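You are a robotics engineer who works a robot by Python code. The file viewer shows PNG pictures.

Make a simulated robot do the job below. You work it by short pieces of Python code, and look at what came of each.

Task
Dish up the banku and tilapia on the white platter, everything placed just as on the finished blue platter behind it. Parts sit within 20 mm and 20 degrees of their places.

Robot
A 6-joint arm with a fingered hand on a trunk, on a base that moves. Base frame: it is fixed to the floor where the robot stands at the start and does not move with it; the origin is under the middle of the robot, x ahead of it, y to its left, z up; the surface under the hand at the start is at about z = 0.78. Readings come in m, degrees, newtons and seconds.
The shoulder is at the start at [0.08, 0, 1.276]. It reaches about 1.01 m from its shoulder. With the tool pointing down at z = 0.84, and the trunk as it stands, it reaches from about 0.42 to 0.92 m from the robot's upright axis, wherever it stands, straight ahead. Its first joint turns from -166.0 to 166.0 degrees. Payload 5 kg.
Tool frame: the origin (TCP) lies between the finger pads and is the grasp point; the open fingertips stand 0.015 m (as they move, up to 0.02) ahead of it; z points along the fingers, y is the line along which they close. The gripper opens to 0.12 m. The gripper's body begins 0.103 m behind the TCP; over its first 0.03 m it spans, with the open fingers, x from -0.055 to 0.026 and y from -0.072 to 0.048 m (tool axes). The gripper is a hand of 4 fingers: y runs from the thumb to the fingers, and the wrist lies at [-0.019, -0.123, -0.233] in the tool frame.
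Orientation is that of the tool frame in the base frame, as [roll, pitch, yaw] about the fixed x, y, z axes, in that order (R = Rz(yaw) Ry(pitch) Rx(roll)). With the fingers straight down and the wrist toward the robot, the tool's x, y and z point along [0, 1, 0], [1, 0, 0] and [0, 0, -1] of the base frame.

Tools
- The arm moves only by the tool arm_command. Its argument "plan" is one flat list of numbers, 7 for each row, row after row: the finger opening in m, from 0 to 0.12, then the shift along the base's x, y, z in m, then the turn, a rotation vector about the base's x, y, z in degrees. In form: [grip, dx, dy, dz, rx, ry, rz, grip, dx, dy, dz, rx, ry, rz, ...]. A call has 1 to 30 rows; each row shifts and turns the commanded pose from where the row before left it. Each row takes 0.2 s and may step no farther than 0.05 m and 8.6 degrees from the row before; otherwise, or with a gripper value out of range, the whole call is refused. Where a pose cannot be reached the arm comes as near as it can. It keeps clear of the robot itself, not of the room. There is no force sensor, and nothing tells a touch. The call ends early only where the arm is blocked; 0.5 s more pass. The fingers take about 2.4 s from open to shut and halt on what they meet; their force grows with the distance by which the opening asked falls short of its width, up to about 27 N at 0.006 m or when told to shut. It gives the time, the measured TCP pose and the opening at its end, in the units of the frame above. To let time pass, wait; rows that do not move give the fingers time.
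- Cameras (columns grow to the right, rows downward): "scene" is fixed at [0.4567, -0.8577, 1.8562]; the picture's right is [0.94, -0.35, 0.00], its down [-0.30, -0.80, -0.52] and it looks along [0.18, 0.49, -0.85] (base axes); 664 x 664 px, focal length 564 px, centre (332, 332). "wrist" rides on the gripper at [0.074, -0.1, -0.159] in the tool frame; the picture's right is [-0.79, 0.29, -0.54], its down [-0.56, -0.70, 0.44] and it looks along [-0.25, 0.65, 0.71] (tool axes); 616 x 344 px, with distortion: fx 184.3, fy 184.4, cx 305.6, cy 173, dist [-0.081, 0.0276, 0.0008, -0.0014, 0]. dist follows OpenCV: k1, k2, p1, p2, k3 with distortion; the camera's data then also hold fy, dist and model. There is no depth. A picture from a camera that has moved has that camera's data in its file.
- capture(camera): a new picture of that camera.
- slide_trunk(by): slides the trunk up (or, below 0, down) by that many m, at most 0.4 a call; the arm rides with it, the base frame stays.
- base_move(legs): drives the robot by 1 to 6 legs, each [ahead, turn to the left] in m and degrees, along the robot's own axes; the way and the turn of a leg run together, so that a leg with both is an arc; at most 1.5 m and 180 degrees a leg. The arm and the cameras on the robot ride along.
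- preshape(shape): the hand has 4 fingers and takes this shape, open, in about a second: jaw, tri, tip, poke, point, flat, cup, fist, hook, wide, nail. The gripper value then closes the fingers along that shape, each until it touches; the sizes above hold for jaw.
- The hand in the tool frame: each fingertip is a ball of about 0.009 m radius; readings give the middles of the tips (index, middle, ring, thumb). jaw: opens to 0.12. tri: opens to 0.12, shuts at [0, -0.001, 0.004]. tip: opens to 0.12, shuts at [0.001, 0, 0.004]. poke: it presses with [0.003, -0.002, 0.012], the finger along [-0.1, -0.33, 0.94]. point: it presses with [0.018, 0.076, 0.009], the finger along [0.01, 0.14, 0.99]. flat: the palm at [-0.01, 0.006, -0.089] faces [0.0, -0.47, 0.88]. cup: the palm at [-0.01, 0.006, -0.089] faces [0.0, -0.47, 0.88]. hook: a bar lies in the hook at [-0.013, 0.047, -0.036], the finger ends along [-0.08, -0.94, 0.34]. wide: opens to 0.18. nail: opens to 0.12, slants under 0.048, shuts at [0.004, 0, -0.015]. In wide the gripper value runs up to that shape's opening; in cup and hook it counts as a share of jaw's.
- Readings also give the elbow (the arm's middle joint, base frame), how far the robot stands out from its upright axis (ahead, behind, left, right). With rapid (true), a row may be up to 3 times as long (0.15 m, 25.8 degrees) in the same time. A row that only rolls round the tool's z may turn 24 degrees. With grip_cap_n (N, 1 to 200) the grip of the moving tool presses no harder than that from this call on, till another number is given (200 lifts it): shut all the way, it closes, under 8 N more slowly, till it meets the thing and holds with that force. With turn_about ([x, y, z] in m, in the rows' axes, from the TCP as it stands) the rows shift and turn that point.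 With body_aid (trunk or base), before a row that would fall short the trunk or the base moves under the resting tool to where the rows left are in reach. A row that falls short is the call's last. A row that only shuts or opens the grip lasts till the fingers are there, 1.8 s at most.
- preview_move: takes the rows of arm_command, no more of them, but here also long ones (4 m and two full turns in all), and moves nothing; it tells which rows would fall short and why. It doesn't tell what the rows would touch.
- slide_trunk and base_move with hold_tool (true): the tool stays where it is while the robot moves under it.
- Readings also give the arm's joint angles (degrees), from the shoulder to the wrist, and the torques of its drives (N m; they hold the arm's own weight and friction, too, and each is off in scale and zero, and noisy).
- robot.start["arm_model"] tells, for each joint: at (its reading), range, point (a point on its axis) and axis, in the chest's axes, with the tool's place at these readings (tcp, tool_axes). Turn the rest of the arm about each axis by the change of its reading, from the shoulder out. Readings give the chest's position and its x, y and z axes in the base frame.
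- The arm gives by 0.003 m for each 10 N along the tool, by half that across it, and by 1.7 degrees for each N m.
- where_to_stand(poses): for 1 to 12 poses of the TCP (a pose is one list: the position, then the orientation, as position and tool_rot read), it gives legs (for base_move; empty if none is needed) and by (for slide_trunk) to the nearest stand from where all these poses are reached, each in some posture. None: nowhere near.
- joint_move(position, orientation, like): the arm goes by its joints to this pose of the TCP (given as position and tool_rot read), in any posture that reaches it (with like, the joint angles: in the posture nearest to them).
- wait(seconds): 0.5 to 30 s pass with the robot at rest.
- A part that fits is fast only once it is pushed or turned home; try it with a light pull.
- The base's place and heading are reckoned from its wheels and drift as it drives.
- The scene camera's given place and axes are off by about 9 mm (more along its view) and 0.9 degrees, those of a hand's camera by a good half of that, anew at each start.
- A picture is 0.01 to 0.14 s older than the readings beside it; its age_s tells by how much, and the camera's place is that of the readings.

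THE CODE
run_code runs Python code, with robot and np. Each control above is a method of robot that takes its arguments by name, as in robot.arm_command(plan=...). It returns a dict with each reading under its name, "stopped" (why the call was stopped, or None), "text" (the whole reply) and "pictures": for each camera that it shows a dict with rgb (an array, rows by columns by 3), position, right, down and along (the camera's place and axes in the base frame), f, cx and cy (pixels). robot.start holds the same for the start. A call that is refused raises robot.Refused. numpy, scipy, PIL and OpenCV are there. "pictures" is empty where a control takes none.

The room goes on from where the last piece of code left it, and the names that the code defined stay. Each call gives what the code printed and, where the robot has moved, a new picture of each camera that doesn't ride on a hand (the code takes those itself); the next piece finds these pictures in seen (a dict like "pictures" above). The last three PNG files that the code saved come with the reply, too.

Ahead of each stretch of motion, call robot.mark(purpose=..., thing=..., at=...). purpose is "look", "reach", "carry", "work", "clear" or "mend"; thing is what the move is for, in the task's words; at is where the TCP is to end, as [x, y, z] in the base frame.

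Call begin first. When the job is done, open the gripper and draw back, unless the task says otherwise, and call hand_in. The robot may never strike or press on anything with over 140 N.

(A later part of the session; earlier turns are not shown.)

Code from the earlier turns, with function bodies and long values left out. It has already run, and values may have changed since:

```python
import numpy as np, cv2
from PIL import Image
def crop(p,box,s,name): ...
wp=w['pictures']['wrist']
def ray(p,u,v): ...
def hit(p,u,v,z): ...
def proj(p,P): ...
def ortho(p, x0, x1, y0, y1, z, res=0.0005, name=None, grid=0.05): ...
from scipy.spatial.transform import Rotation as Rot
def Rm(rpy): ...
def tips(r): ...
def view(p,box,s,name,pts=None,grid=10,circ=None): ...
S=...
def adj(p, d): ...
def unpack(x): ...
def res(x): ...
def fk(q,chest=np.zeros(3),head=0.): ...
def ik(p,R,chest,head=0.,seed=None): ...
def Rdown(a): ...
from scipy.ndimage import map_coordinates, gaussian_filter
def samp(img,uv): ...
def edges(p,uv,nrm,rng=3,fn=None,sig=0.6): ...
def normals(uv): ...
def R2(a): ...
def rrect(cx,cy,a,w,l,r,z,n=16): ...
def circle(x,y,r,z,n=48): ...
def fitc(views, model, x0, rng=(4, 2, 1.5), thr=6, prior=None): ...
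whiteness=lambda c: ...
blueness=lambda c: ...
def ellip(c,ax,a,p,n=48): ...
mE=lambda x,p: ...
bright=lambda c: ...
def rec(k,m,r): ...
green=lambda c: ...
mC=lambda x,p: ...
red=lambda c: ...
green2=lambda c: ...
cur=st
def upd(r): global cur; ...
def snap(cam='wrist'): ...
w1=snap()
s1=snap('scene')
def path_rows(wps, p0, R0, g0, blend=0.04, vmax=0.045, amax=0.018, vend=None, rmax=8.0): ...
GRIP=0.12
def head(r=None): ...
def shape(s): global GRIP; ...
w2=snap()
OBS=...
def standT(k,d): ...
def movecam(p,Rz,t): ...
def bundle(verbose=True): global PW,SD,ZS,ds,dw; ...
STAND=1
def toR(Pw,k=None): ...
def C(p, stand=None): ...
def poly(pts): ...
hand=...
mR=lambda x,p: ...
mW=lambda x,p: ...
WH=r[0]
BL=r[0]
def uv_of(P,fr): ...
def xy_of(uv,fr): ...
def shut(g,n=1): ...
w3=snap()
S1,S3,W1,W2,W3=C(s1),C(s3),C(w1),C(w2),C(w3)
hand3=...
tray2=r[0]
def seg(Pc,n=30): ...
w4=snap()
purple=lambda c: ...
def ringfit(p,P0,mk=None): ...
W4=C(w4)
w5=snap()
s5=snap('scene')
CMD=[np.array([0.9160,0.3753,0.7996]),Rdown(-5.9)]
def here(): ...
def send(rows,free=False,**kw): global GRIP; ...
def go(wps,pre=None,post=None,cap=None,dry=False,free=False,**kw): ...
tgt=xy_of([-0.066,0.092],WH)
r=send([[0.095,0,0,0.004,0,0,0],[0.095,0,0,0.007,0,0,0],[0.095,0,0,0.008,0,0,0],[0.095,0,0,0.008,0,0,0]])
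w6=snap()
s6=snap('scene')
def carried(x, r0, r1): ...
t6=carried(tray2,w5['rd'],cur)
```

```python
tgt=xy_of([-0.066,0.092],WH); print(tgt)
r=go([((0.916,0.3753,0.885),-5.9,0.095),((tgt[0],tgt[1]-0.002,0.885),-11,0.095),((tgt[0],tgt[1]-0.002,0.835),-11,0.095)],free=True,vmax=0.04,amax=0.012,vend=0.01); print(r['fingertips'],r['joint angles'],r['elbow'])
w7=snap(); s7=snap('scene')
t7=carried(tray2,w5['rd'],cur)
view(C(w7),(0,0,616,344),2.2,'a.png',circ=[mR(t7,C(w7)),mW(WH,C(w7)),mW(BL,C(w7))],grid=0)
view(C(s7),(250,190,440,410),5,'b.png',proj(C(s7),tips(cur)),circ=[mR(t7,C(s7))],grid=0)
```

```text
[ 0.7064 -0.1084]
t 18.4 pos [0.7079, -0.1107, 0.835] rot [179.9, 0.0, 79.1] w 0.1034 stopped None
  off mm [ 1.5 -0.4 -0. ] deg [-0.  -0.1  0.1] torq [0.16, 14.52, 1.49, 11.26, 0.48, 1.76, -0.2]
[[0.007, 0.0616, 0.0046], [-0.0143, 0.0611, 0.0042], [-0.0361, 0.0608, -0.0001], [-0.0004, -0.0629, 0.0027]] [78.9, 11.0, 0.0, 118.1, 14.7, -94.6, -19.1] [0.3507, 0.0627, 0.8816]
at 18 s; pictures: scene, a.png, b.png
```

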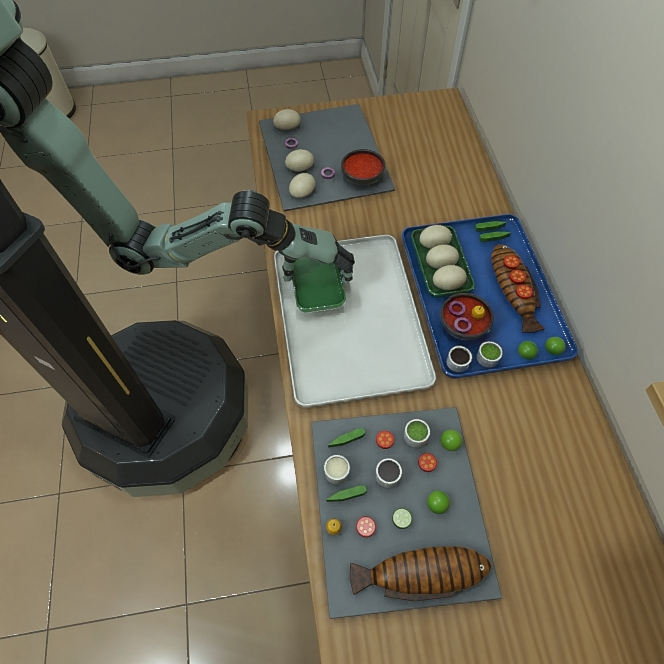

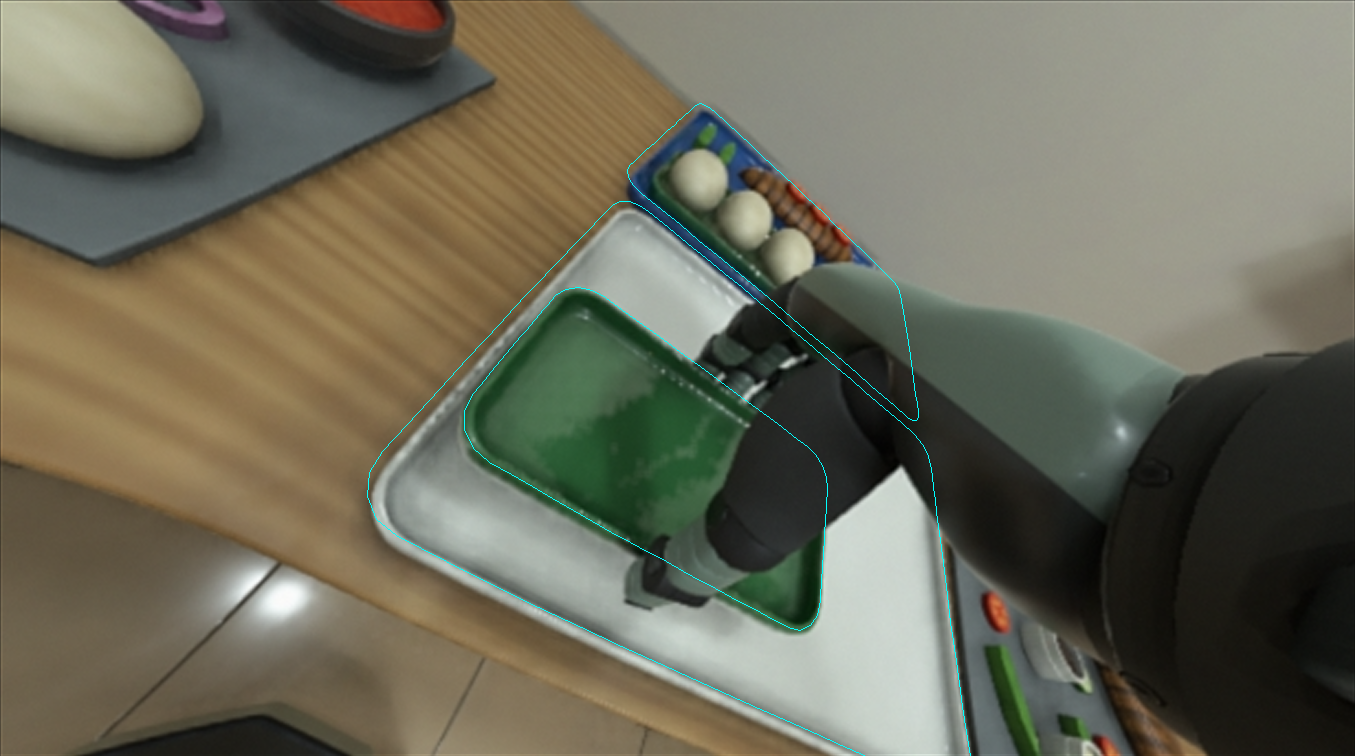

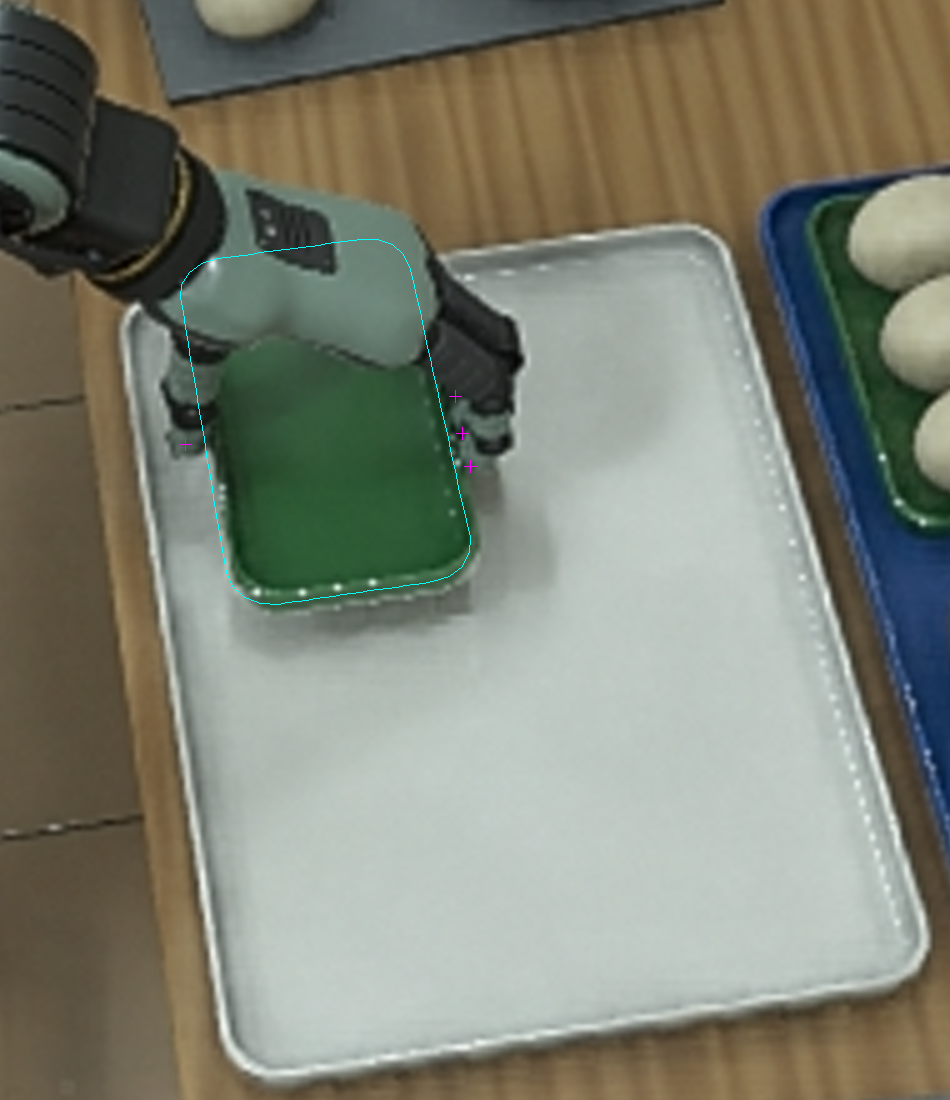

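```python
W7=C(w7)
view(w7,(20,0,240,140),5,'a.png',[proj(W7,toR(PW[k])) for k in('LmSE','LmSW','ringB')])
view(w7,(270,35,410,150),8,'b.png',[proj(W7,toR(PW[k])) for k in('Mba','Mbb','Mbc','Mt1','Mt2','Meye')])
view(w7,(410,230,530,344),8,'c.png',[proj(W7,toR(PW[k])) for k in('tA','cb','cc')])
```

```text
at 18 s; pictures: a.png, b.png, c.png
```

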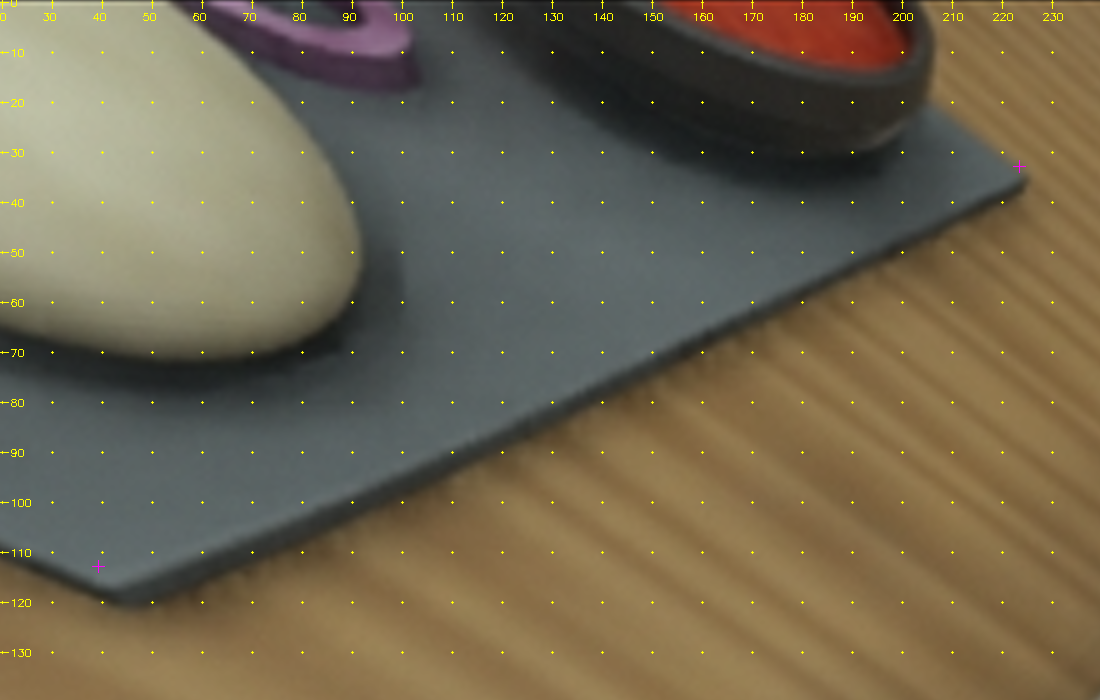

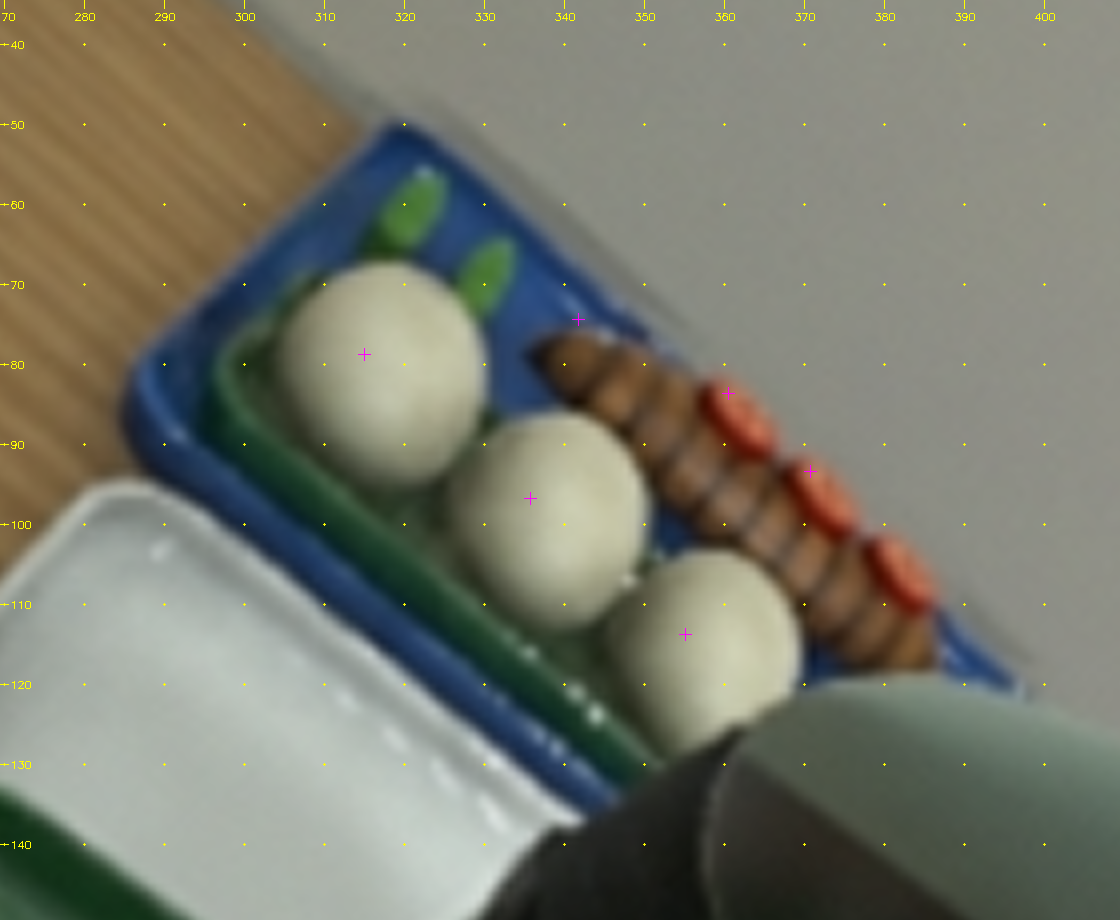

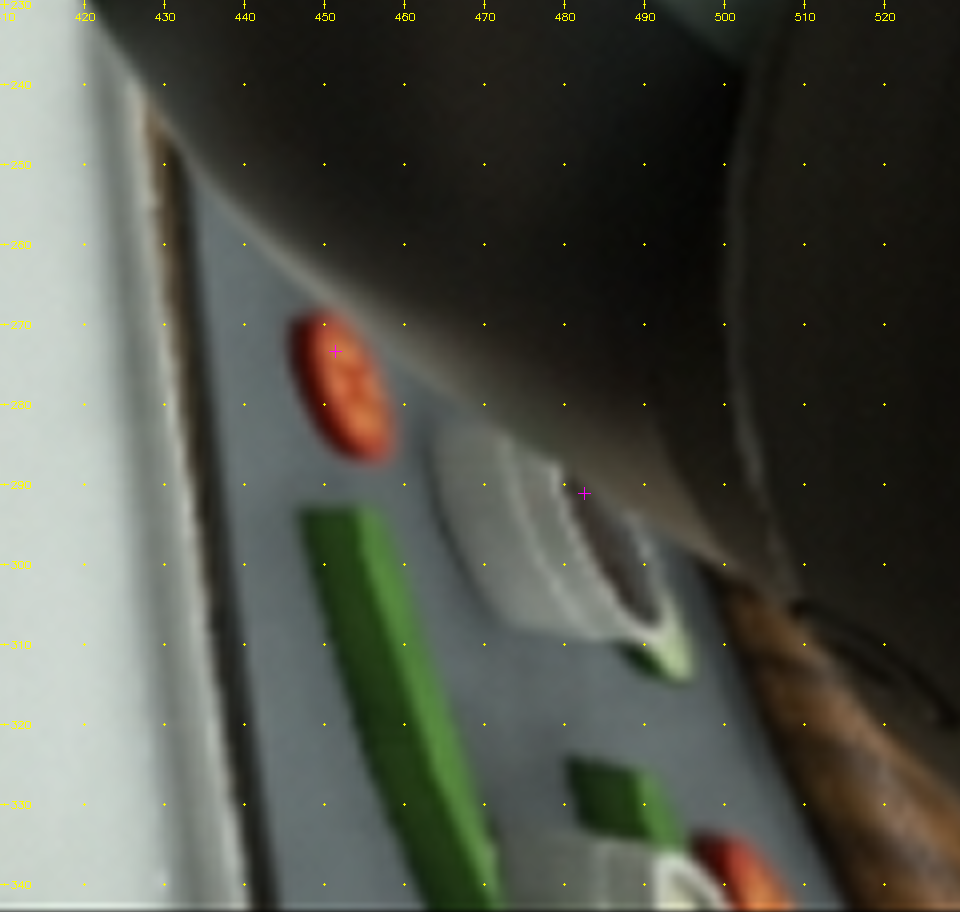

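```python
OBS[1][2].update({'ringA':(208.74,233.1),'ringB':(253.26,291.83)}); OBS[2][2].update({'ringB':(334.3,334.7)})
S.update({'ringA':(290.93,141.87),'ringB':(327.47,171.7)})
OBS.append((w4,1,{'ringA':(294.78,327.3),'ringB':(401.15,296.75),'LmNE':(278.2,106.6)}))
OBS.append((w7,1,{'LmSW':(42.3,117.3),'LmSE':(225.0,34.8),'Mba':(317.0,81.3),'Mbb':(337.8,99.6),'Mt1':(362.6,86.5),'Mt2':(372.9,96.2),'Mt3':(382.7,106.0),'tA':(453.6,277.4),'Meye':(344.5,76.3)}))
bundle()
S1=C(s1); W7=C(w7)
hand7=poly([(275,290),(275,230),(310,160),(340,130),(360,115),(616,100),(616,344),(520,344),(425,240),(365,255),(325,290)])
def refit_platters(extra=[]):
    global WH,BL
    S1=C(s1)
    c=toR([0.748,-0.225,0.8]); a=-11.9-SD[STAND][2]
    r=fitc([(S1,whiteness,None),(C(wp,0),whiteness,lambda uv:~((uv[:,0]>278)&(uv[:,1]>230)))]+extra,mW,[c[0],c[1],a,0.298,0.416,0.798]); print('white',r); WH=r[0]
    c=toR([1.0588,-0.277,0.8])
    r=fitc([(S1,blueness,None)],mW,[c[0],c[1],a,0.298,0.416,WH[5]],prior=[.1,.1,10,.1,.1,.0001]); print('blue',r); BL=r[0]
refit_platters([(W7,whiteness,lambda uv:hand7(uv)&(uv[:,0]<400))])
t7=carried(tray2,w5['rd'],cur)
view(W7,(140,40,500,344),3.2,'a.png',circ=[mR(t7,W7),mW(WH,W7),mW(BL,W7)],grid=0)
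```

```text
ds [-0.1412  0.4836  0.9447 -0.0027 -0.0002 -0.0013] [0.1372 0.1501 0.1627 0.0028 0.0028 0.0035]
dw [ 0.0816 -0.3955 -0.0367 -0.0068  0.0025 -0.0086] [0.147  0.1479 0.1057 0.0012 0.001  0.0011]
stand {0: array([0., 0., 0.]), 1: array([ 0.0017,  0.0009, -0.7832])} {0: array([0., 0., 0.]), 1: array([0.0015, 0.0023, 0.145 ])}
{'Mb': (0.8097, 0.0015), 'Mcb': (0.8144, 0.0023), 'Meye': (0.8053, 0.0019), 'Mpep': (0.8274, 0.0024), 'Mr': (0.8199, 0.002), 'Mt': (0.8225, 0.0017), 'bk1': (0.8099, 0.0026), 'cup': (0.8175, 0.0018), 'lB': (0.7931, 0.0023), 'mat': (0.7865, 0.0013), 'ringB': (0.7943, 0.0012), 'sl': (0.7948, 0.0017), 'tab': (0.7825, 0.0019)} 25.81016891251651
[('prior', [-0.2, 0.8, 1.6, -0.5, -0.0, -0.1, 0.2, -1.1, -0.1, -2.0, 0.7, -2.5]), ('z', [0.4, 1.4, 0.7])]
white (array([  0.7477,  -0.2152, -11.2787,   0.2995,   0.4188,   0.7984]), np.float64(0.20505655348848223), 195)
blue (array([  1.0615,  -0.2642, -11.248 ,   0.3013,   0.4231,   0.7984]), np.float64(0.1910412713258044), 90)
at 18 s; pictures: a.png
```

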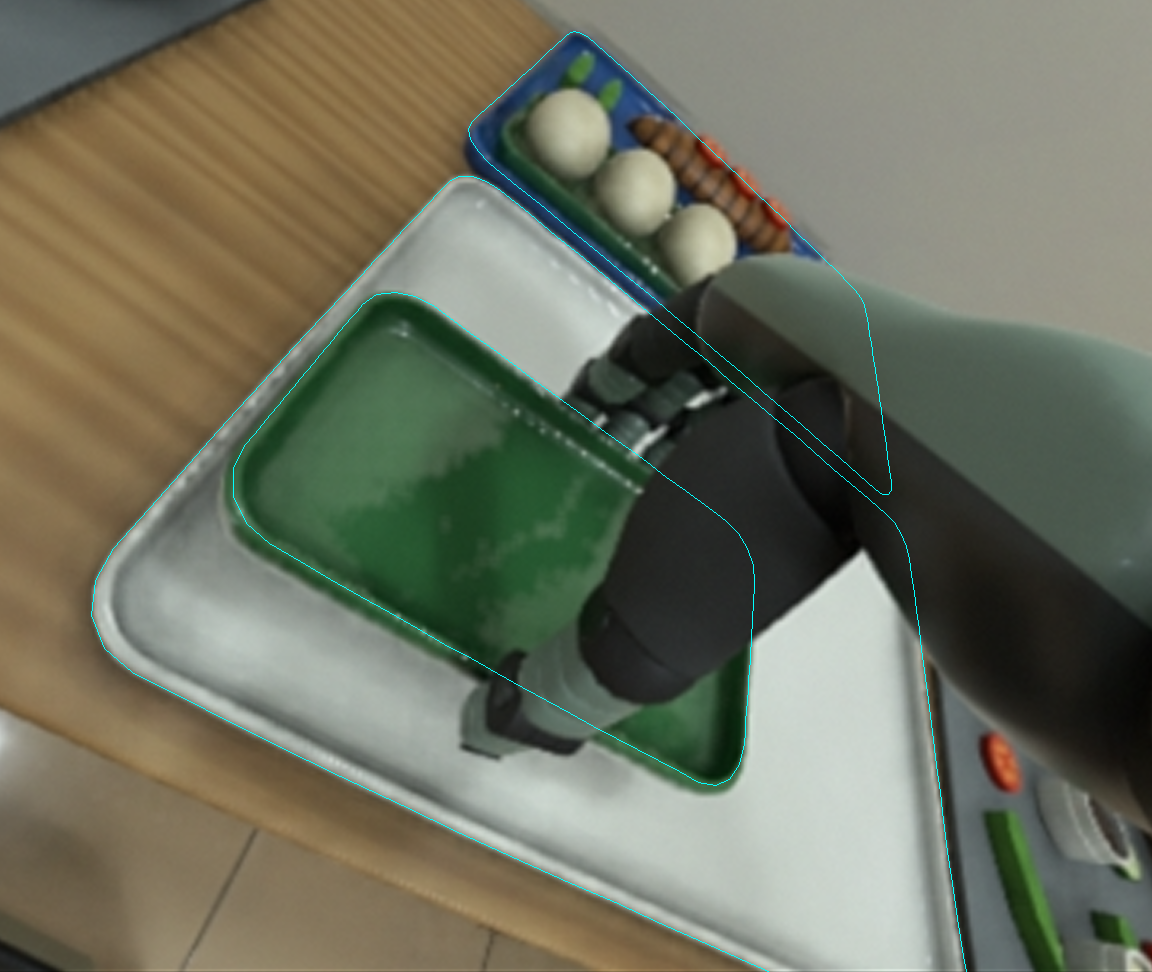

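```python
BLc=BL.copy(); BLc[:2]=xy_of([(BL[3]-WH[3])/2,(BL[4]-WH[4])/2],BL)
M={}
for k in ('Mba','Mbb','Mbc','Mt1','Mt2','Mt3','Mr1','Mr2','Mpep','Mcb','Meye'):
    M[k]=uv_of(toR(PW[k]),BLc); print(k,M[k],round(PW[k][2],4))
for k,z in (('Mcg',0.8144),('Ml1',0.791),('Ml2',0.791)):
    M[k]=uv_of(hit(S1,*S[k],z),BLc); print(k,M[k])
for nm,(X,Y),z in (('ok1 blunt',(516,128),0.796),('ok1 tip',(696,107),0.794),('ok2 blunt',(540,189),0.796),('ok2 tip',(725,168),0.794),('nose',(650,237),0.80),('tailL',(794,766),0.79),('tailR',(928,744),0.79),('neck',(828,672),0.797)):
    M[nm]=uv_of(hit(S1,390+(X+.5)/6-.5,205+(Y+.5)/6-.5,z),BLc); print(nm,M[nm])
# ortho of the model in platter axes
def ortho_fr(p,fr,z,name,res=0.0004,ur=(-0.16,0.16),vr=(-0.22,0.22),marks=None):
    us=np.arange(*ur,res); vs=np.arange(vr[1],vr[0],-res); U,V=np.meshgrid(us,vs)
    XY=np.stack([U,V],-1)@R2(fr[2]).T+fr[:2]; uv=proj(p,np.dstack([XY,np.full_like(U,z)])).astype(np.float32)
    im=cv2.remap(p['rgb'],uv[...,0],uv[...,1],cv2.INTER_CUBIC)
    f=lambda u,v:(int(round((u-ur[0])/res)),int(round((vr[1]-v)/res)))
    for u in np.arange(np.ceil(ur[0]/.02)*.02,ur[1],0.02):
        cv2.putText(im,'%d'%round(u*1000),(f(u,0)[0]-10,12),0,0.35,(255,255,0),1)
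        for v in np.arange(np.ceil(vr[0]/.02)*.02,vr[1],0.02): cv2.circle(im,f(u,v),1,(255,255,0),-1)
    for v in np.arange(np.ceil(vr[0]/.02)*.02,vr[1],0.02): cv2.putText(im,'%d'%round(v*1000),(0,f(0,v)[1]+4),0,0.35,(255,255,0),1)
    if marks is not None:
        for m in marks: cv2.drawMarker(im,f(*m),(255,0,255),cv2.MARKER_CROSS,10,1)
    if name: Image.fromarray(im).save(name)
    return im
ortho_fr(S1,BLc,0.824,'a.png'); ortho_fr(S1,BLc,0.80,'b.png');
```

```text
Mba [-0.0734  0.1573] 0.8097
Mbb [-0.0739  0.0948] 0.8097
Mbc [-0.0736  0.0328] 0.8097
Mt1 [0.0762 0.045 ] 0.8225
Mt2 [0.076  0.0026] 0.8225
Mt3 [ 0.0764 -0.041 ] 0.8225
Mr1 [-0.0844 -0.0575] 0.8199
Mr2 [-0.0845 -0.1012] 0.8199
Mpep [-0.0445 -0.0805] 0.8274
Mcb [-0.1102 -0.1732] 0.8144
Meye [0.0839 0.1023] 0.8053
Mcg [-0.0429 -0.1734]
Ml1 [ 0.0473 -0.172 ]
Ml2 [ 0.1095 -0.172 ]
ok1 blunt [0.0392 0.1848]
ok1 tip [0.1175 0.185 ]
ok2 blunt [0.0391 0.1513]
ok2 tip [0.1185 0.151 ]
nose [0.0733 0.1163]
tailL [ 0.0506 -0.1273]
tailR [ 0.1027 -0.1265]
neck [ 0.0736 -0.0939]
at 18 s; pictures: a.png, b.png
```

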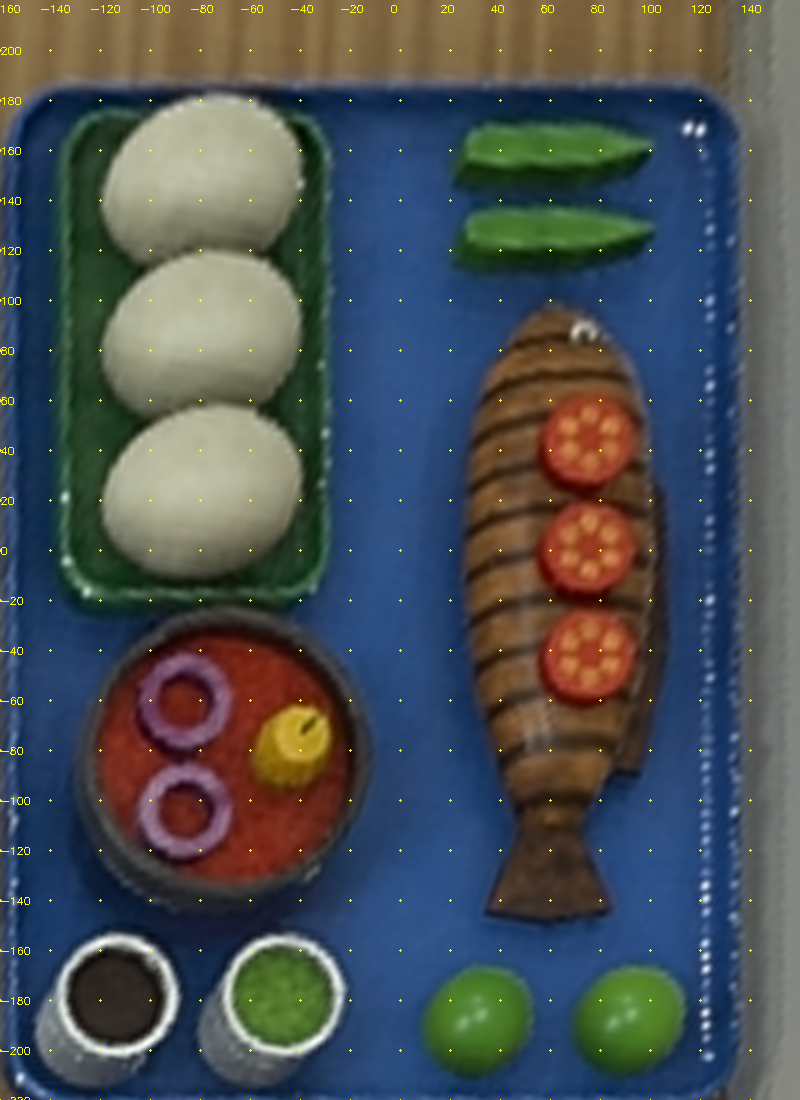

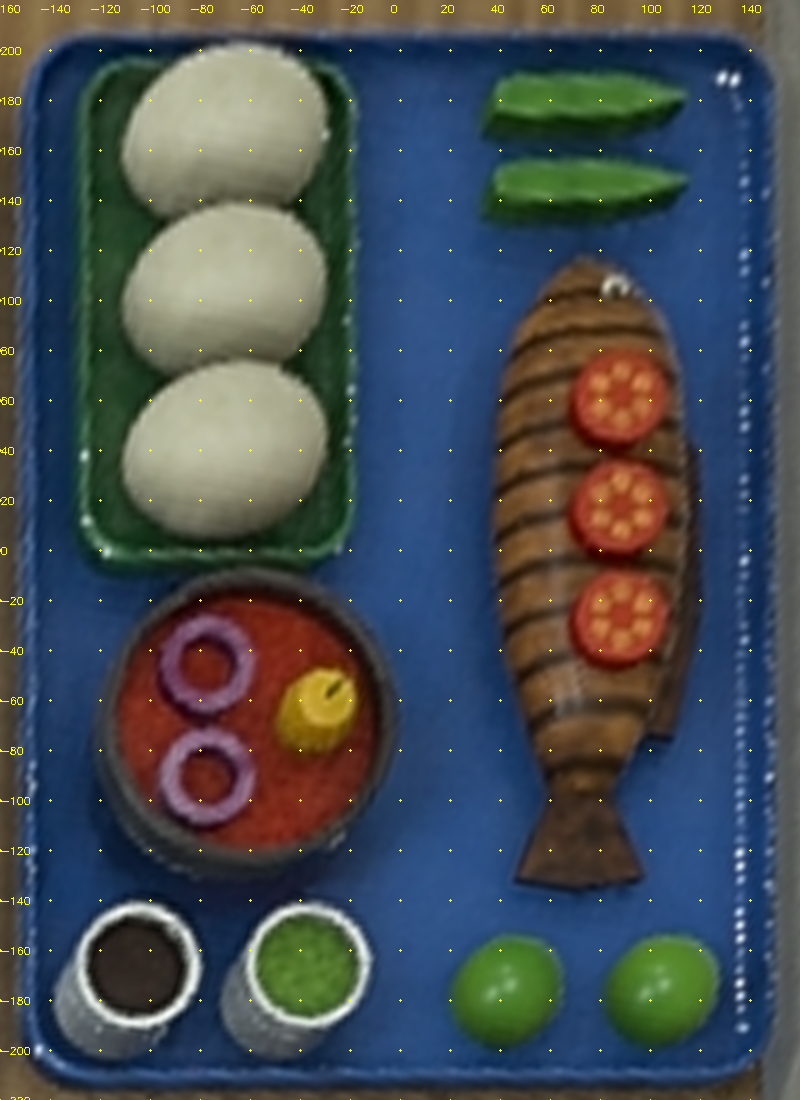

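```python
tgt=xy_of([-0.066,0.093],WH); off=t7[:2]-np.array(cur['position'][:2]); print(tgt,off,t7)
g=np.r_[tgt-off,0.7992]
robot.mark(purpose='carry',thing='green tray for the banku',at=g.tolist())
r=go([((g[0],g[1],0.822),-11.4,0.095),(g,-11.4,0.095)],vmax=0.015,amax=0.008,vend=0.004,blend=0.008); print(r['fingertips'])
w8=snap(); s8=snap('scene'); W8=C(w8)
view(W8,(100,40,500,344),2.8,'a.png',circ=[mW(WH,W8)],grid=0)
view(C(s8),(260,210,380,330),8,'b.png',proj(C(s8),tips(cur)),grid=0)
```

```text
[ 0.7011 -0.1111] [-0.0003  0.002 ] [  0.7076  -0.1087   0.8379 -10.7427   0.1078   0.1963   0.0201]
t 20.0 pos [0.702, -0.1121, 0.8001] rot [179.9, 0.0, 78.6] w 0.1035 stopped None
  off mm [0.6 1.1 0.9] deg [-0.  -0.1  0. ] torq [-0.26, 13.62, 1.17, 11.86, 0.59, 1.66, -0.25]
[[0.007, 0.0616, 0.0046], [-0.0143, 0.0611, 0.0042], [-0.0361, 0.0608, -0.0001], [-0.0001, -0.0634, 0.0035]]
at 20 s; pictures: scene, a.png, b.png
```

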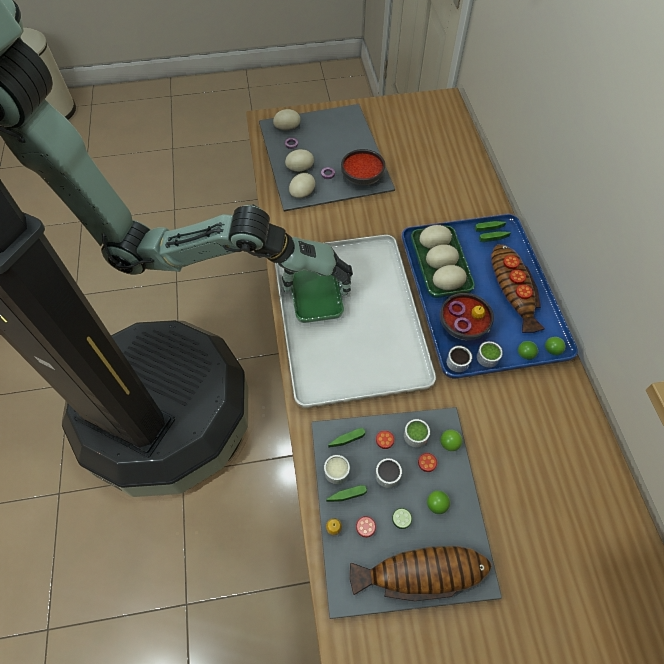

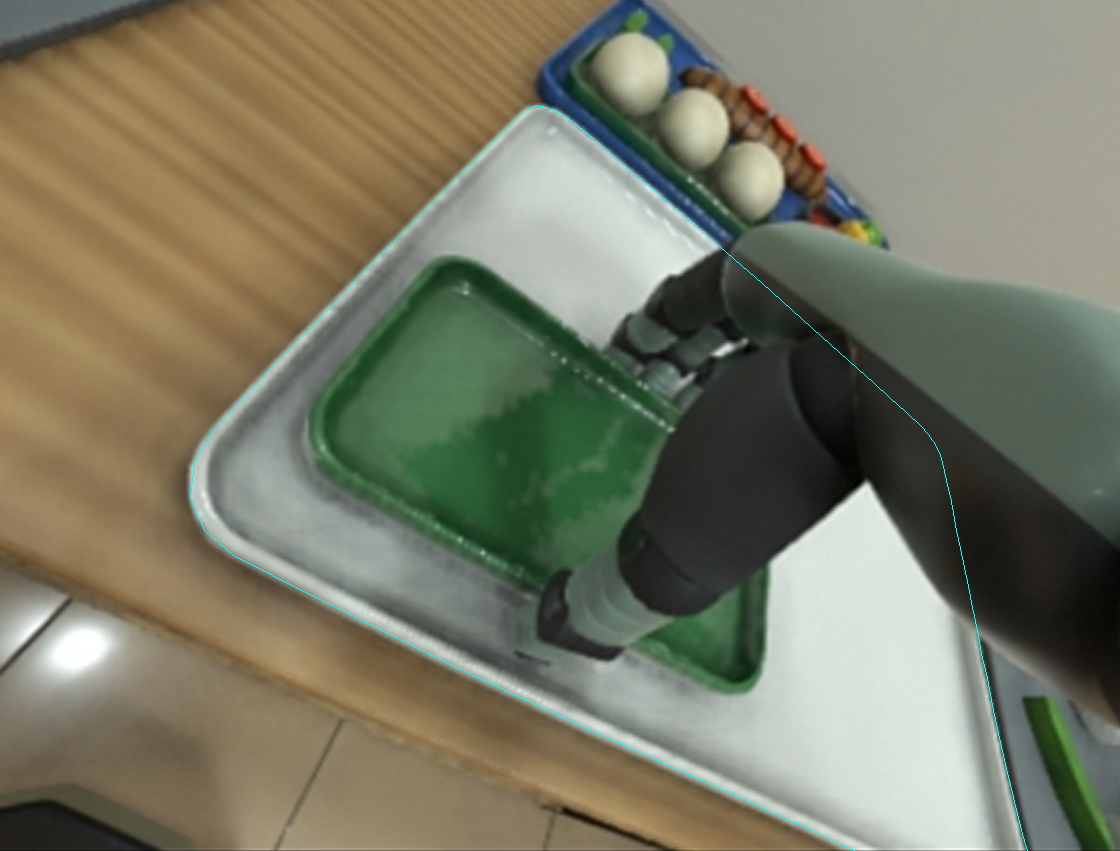

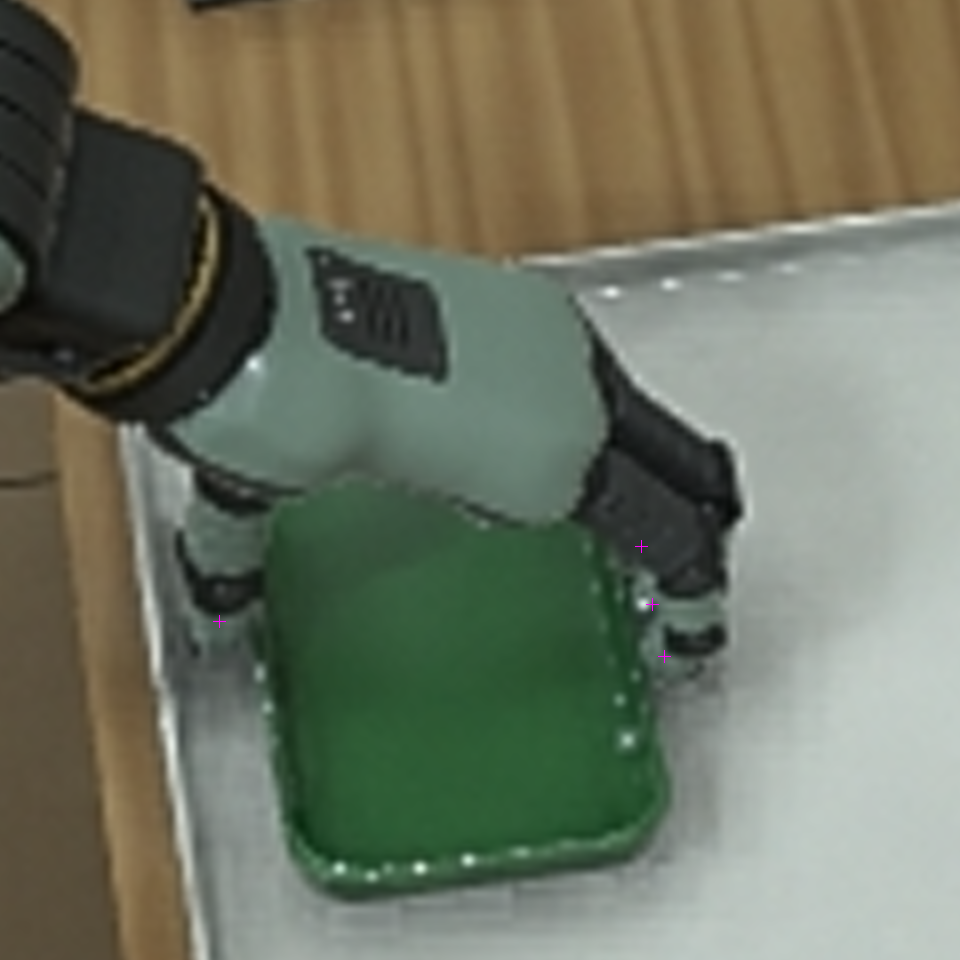

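```python
def ridgefit(views,x0,wid=0.004,fn=lambda c:c[...,1]):
    from scipy.optimize import minimize
    ims=[gaussian_filter(p['rgb'].astype(float),(0.5,0.5,0)) for p,mk in views]
    oks=[]
    for p,mk in views:
        uv=proj(p,circle(x0[0],x0[1],x0[3],x0[2],90)); ok=(uv[:,0]>3)&(uv[:,1]>3)&(uv[:,0]<p['rgb'].shape[1]-4)&(uv[:,1]<p['rgb'].shape[0]-4)
        oks.append(ok&(mk(uv) if mk else True))
    def f(x):
        x=x/1000; t=0
        for (p,mk),im,ok in zip(views,ims,oks):
            v=[fn(samp(im,proj(p,circle(x[0],x[1],x[3]+d,x[2],90)))) for d in(-wid,0,wid)]
            t-=np.sum(np.clip(np.minimum(v[1]-v[0],25)+np.minimum(v[1]-v[2],0)*0.0,-10,25)[ok])
        return t
    o=minimize(f,np.array(x0)*1000,method='Nelder-Mead',options=dict(initial_simplex=np.array(x0)*1000+np.vstack([np.zeros(4),2*np.eye(4)]),xatol=0.05,fatol=0.1)); return o.x/1000
c=toR([0.947,0.166,0.828])
V=[(C(w1),hand),(C(w2),hand),(C(w3),hand3),(C(w6),hand3),(C(w7),None),(C(s1),None)]
bowl=ridgefit(V,[c[0],c[1],0.827,0.054]); print(bowl)
def tile(items,name,s=5,half=45):
    out=[]
    for p,cs in items:
        uv=np.vstack(cs); m=(uv.min(0)+uv.max(0))/2; x0,y0=int(m[0]-half),int(m[1]-half)
        view(p,(x0,y0,x0+2*half,y0+2*half),s,'_t.png',circ=cs,grid=0); out.append(np.array(Image.open('_t.png')))
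    while len(out)%3: out.append(np.zeros_like(out[0]))
    Image.fromarray(np.vstack([np.hstack(out[i:i+3]) for i in range(0,len(out),3)])).save(name)
    import os; os.remove('_t.png')
tile([(p,[mC(bowl,p)]) for p,mk in V],'a.png',4,55)
```

```text
[0.945  0.1838 0.8264 0.0543]
at 20 s; pictures: a.png
```

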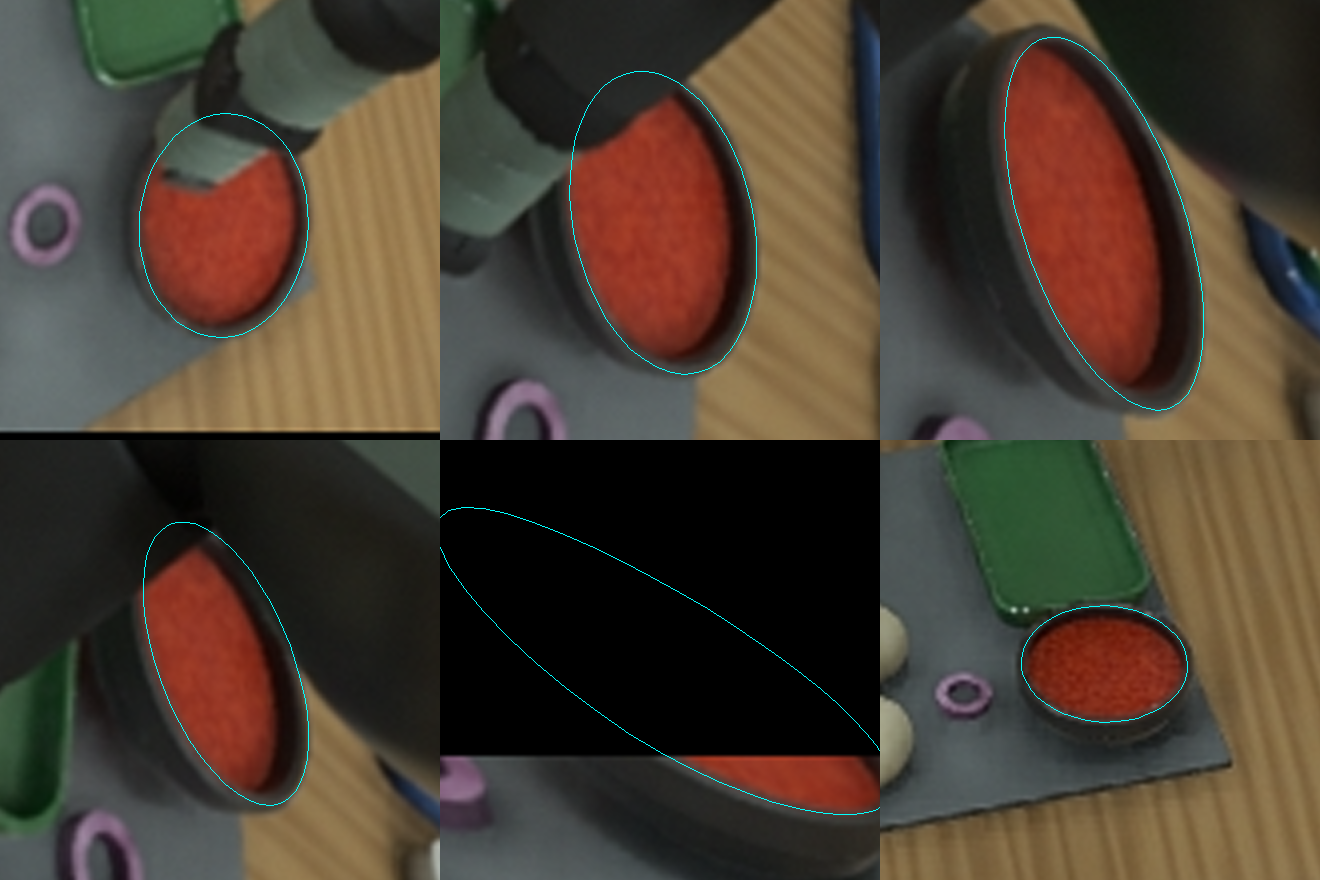

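```python
p0=CMD[0].copy()
robot.mark(purpose='clear',thing='green tray for the banku',at=[p0[0],p0[1],0.85])
r=send([[0.116,0.0008,0,-0.0008,0,0,0],[0.116,0,0,0,0,0,0]]); print(r['fingertips'])
def tcp_for(c,a,dx=0.,dy=0.):
    # TCP so that the point c lies at (dx,dy) in the tool frame
    return np.array(c[:2])-Rdown(a)[:2,:2]@np.array([dx,dy])
g=np.r_[tcp_for([0.9445,0.1845],-7,-0.003),0.814]
robot.mark(purpose='reach',thing='bowl of pepper sauce',at=g.tolist())
r=go([((p0[0],p0[1],0.83),-11.4,0.117),((p0[0]+0.01,p0[1]+0.01,0.885),-11,0.125),((g[0],g[1],0.885),-7,0.145),(g,-7,0.145)],free=True,vend=0.008); print(r['fingertips'])
w9=snap(); s9=snap('scene'); W9=C(w9); S9=C(s9)
view(W9,(150,80,480,344),3,'a.png',circ=[mC(bowl,W9)],grid=0)
r=fitc([(S9,green2,None)],mR,[tgt[0],tgt[1],0.802,-11.3,0.11,0.2,0.02],rng=(3,2,1.5),thr=2,prior=[.02,.02,.0001,10,.01,.01,.005]); print(r,uv_of(r[0],WH))
view(S9,(260,90,440,410),3.5,'b.png',proj(S9,tips(cur)),circ=[mR(r[0],S9),mW(WH,S9)],grid=0)
```

```text
t 20.9 pos [0.7026, -0.1133, 0.7996] rot [179.8, 0.1, 78.6] w 0.107 stopped None
  off mm [ 0.4 -0.1  1.2] deg [-0.1 -0.2  0. ] torq [-0.18, 12.18, 1.13, 10.19, 0.35, 1.35, -0.25]
[[0.0069, 0.063, 0.0053], [-0.0145, 0.0631, 0.0033], [-0.0358, 0.0642, 0.0008], [-0.0005, -0.0668, 0.0028]]
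t 24.5 pos [0.9455, 0.1889, 0.8144] rot [180.0, 0.0, 82.9] w 0.1445 stopped None
  off mm [0.6 1.4 0.4] deg [-0.  -0.  -0.1] torq [0.4, 21.6, 1.24, 11.17, -0.3, 1.71, -0.21]
[[0.0081, 0.0812, -0.0041], [-0.0137, 0.0821, -0.0034], [-0.0353, 0.0818, -0.0071], [-0.0003, -0.0816, -0.0048]]
(array([  0.7011,  -0.1127,   0.802 , -11.8543,   0.1088,   0.2026,   0.0213]), np.float64(0.21644265970216106), 91) [-0.0657  0.0914]
at 25 s; pictures: scene, a.png, b.png
```

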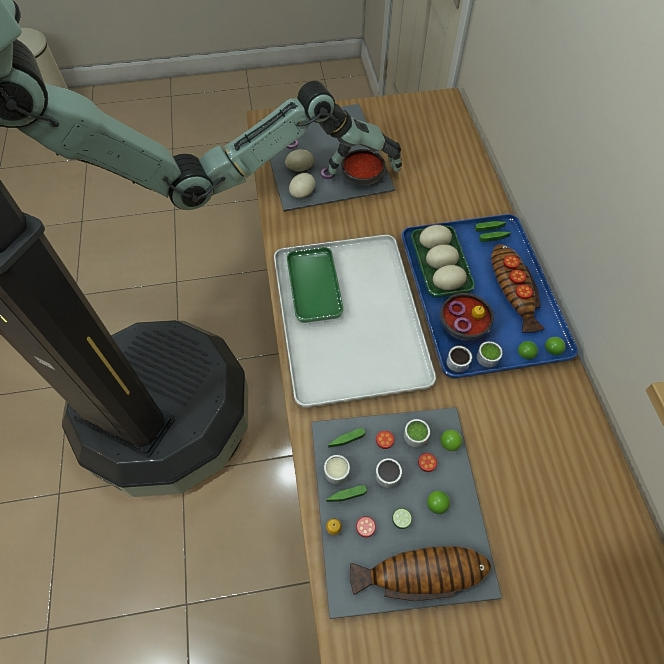

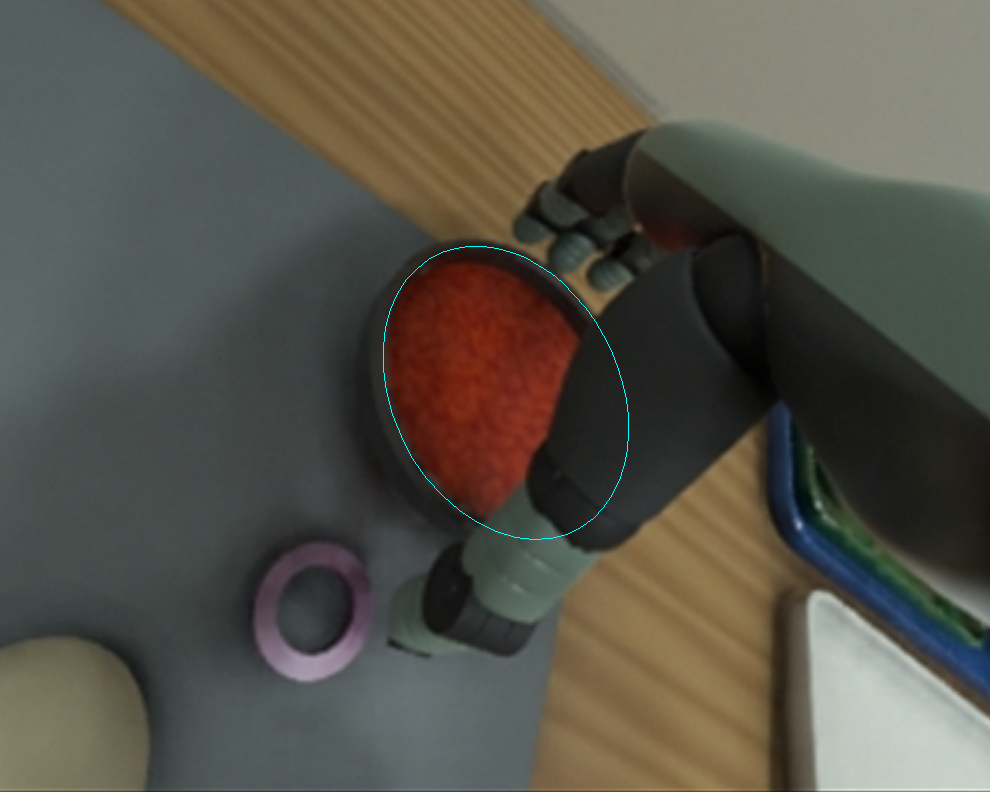

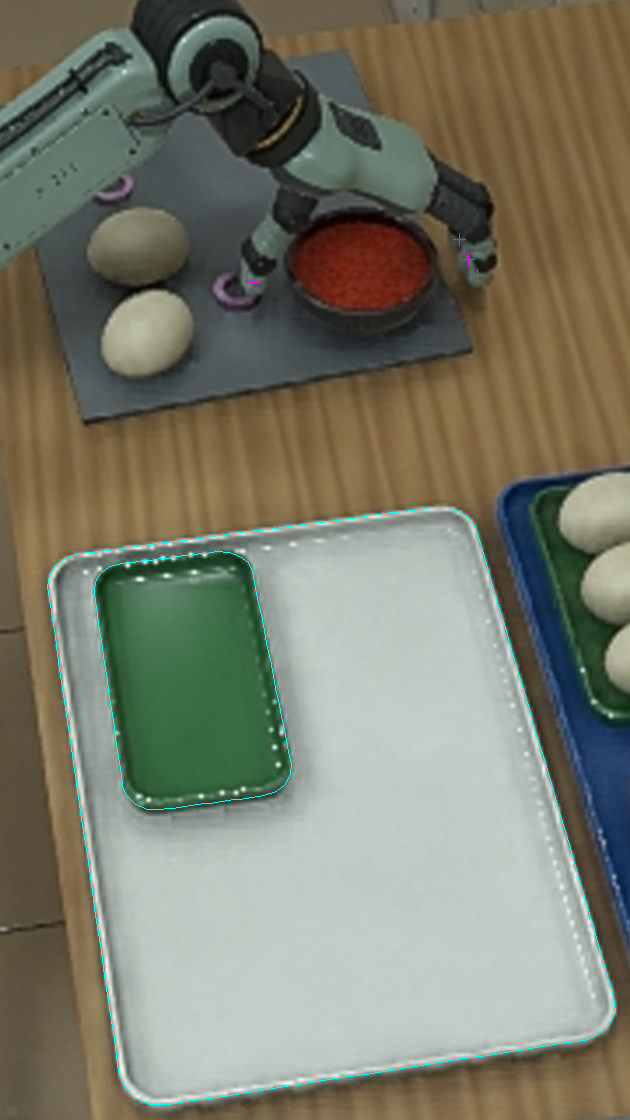

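```python
r=send([[0.095,0,0,0,0,0,0]],grip_cap_n=15); print(r['fingertips'])
wa=snap(); assert 0.100<r['width']<0.122
tgt=xy_of([-0.068,-0.081],WH)
robot.mark(purpose='carry',thing='bowl of pepper sauce',at=[tgt[0],tgt[1],0.812])
r=send([[0.095,0,0,dz,0,0,0] for dz in(0.004,0.007,0.008,0.008)]); print(r['fingertips'])
wb=snap(); sb=snap('scene'); Wa,Wb=C(wa),C(wb)
b0=np.array([0.9445,0.1865,0.8264,0.0543]); b1=carried(b0,wa['rd'],cur); b1[3]=b0[3]
tile([(Wa,[mC(b0,Wa)]),(Wb,[mC(b1,Wb)]),(C(sb),[mC(b1,C(sb))])],'a.png',3.2,70)
```

```text
t 26.0 pos [0.9449, 0.1883, 0.8147] rot [180.0, -0.1, 82.9] w 0.1094 stopped None
  off mm [-0.2  0.4  0.6] deg [ 0.1 -0.  -0.1] torq [1.41, 21.89, 0.98, 10.69, -0.34, 1.56, -0.37]
[[0.0085, 0.0644, 0.0051], [-0.0144, 0.0635, 0.0055], [-0.0359, 0.0593, 0.0], [-0.0001, -0.0672, 0.0037]]
t 27.2 pos [0.9456, 0.1872, 0.8424] rot [180.0, -0.1, 82.9] w 0.1109 stopped None
  off mm [ 0.5 -0.7  1.3] deg [ 0.1 -0.  -0.1] torq [0.16, 24.68, 1.17, 12.49, -0.38, 2.0, -0.11]
[[0.0085, 0.062, 0.0034], [-0.0152, 0.0619, 0.0048], [-0.0358, 0.0582, -0.0005], [-0.0015, -0.0682, 0.004]]
at 27 s; pictures: scene, a.png
```

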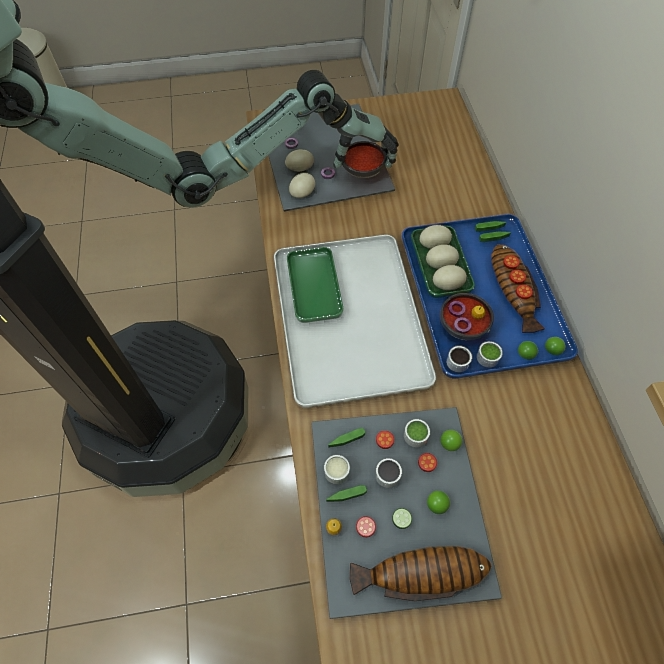

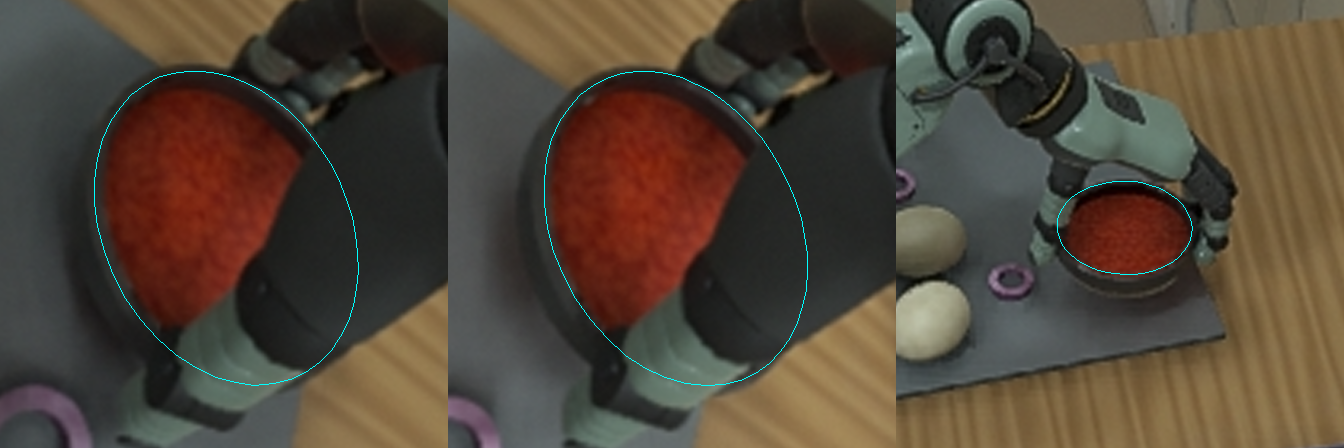

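```python
p0=CMD[0].copy(); a=-33
g=np.r_[tcp_for(tgt,a,-0.0015,-0.0015),0.812]
robot.mark(purpose='carry',thing='bowl of pepper sauce',at=g.tolist())
r=go([((p0[0],p0[1],0.875),-7,0.095),((g[0],g[1],0.875),a,0.095),(g,a,0.095)],vmax=0.04,amax=0.01,vend=0.004,blend=0.035); print(r['fingertips'])
wc=snap(); sc2=snap('scene'); Wc=C(wc); Sc=C(sc2)
b1=carried(b0,wa['rd'],cur); b1[3]=b0[3]; print(b1,uv_of(b1,WH))
view(Wc,(100,40,500,344),2.8,'a.png',circ=[mW(WH,Wc),mC(b1,Wc)],grid=0)
view(Sc,(260,250,400,410),6,'b.png',proj(Sc,tips(cur)),circ=[mC(b1,Sc)],grid=0)
```

```text
t 32.1 pos [0.6657, -0.2819, 0.8124] rot [-179.8, 0.1, 57.1] w 0.1074 stopped None
  off mm [-1.5 -1.   0.4] deg [0.  0.2 0.1] torq [-0.65, 18.43, 1.09, 11.82, 0.39, 1.72, -0.16]
[[0.0085, 0.062, 0.0034], [-0.0142, 0.0627, 0.0041], [-0.0358, 0.0582, -0.0005], [-0.001, -0.0661, 0.0027]]
[ 0.6646 -0.2833  0.8241  0.0543] [-0.0681 -0.083 ]
at 32 s; pictures: scene, a.png, b.png
```

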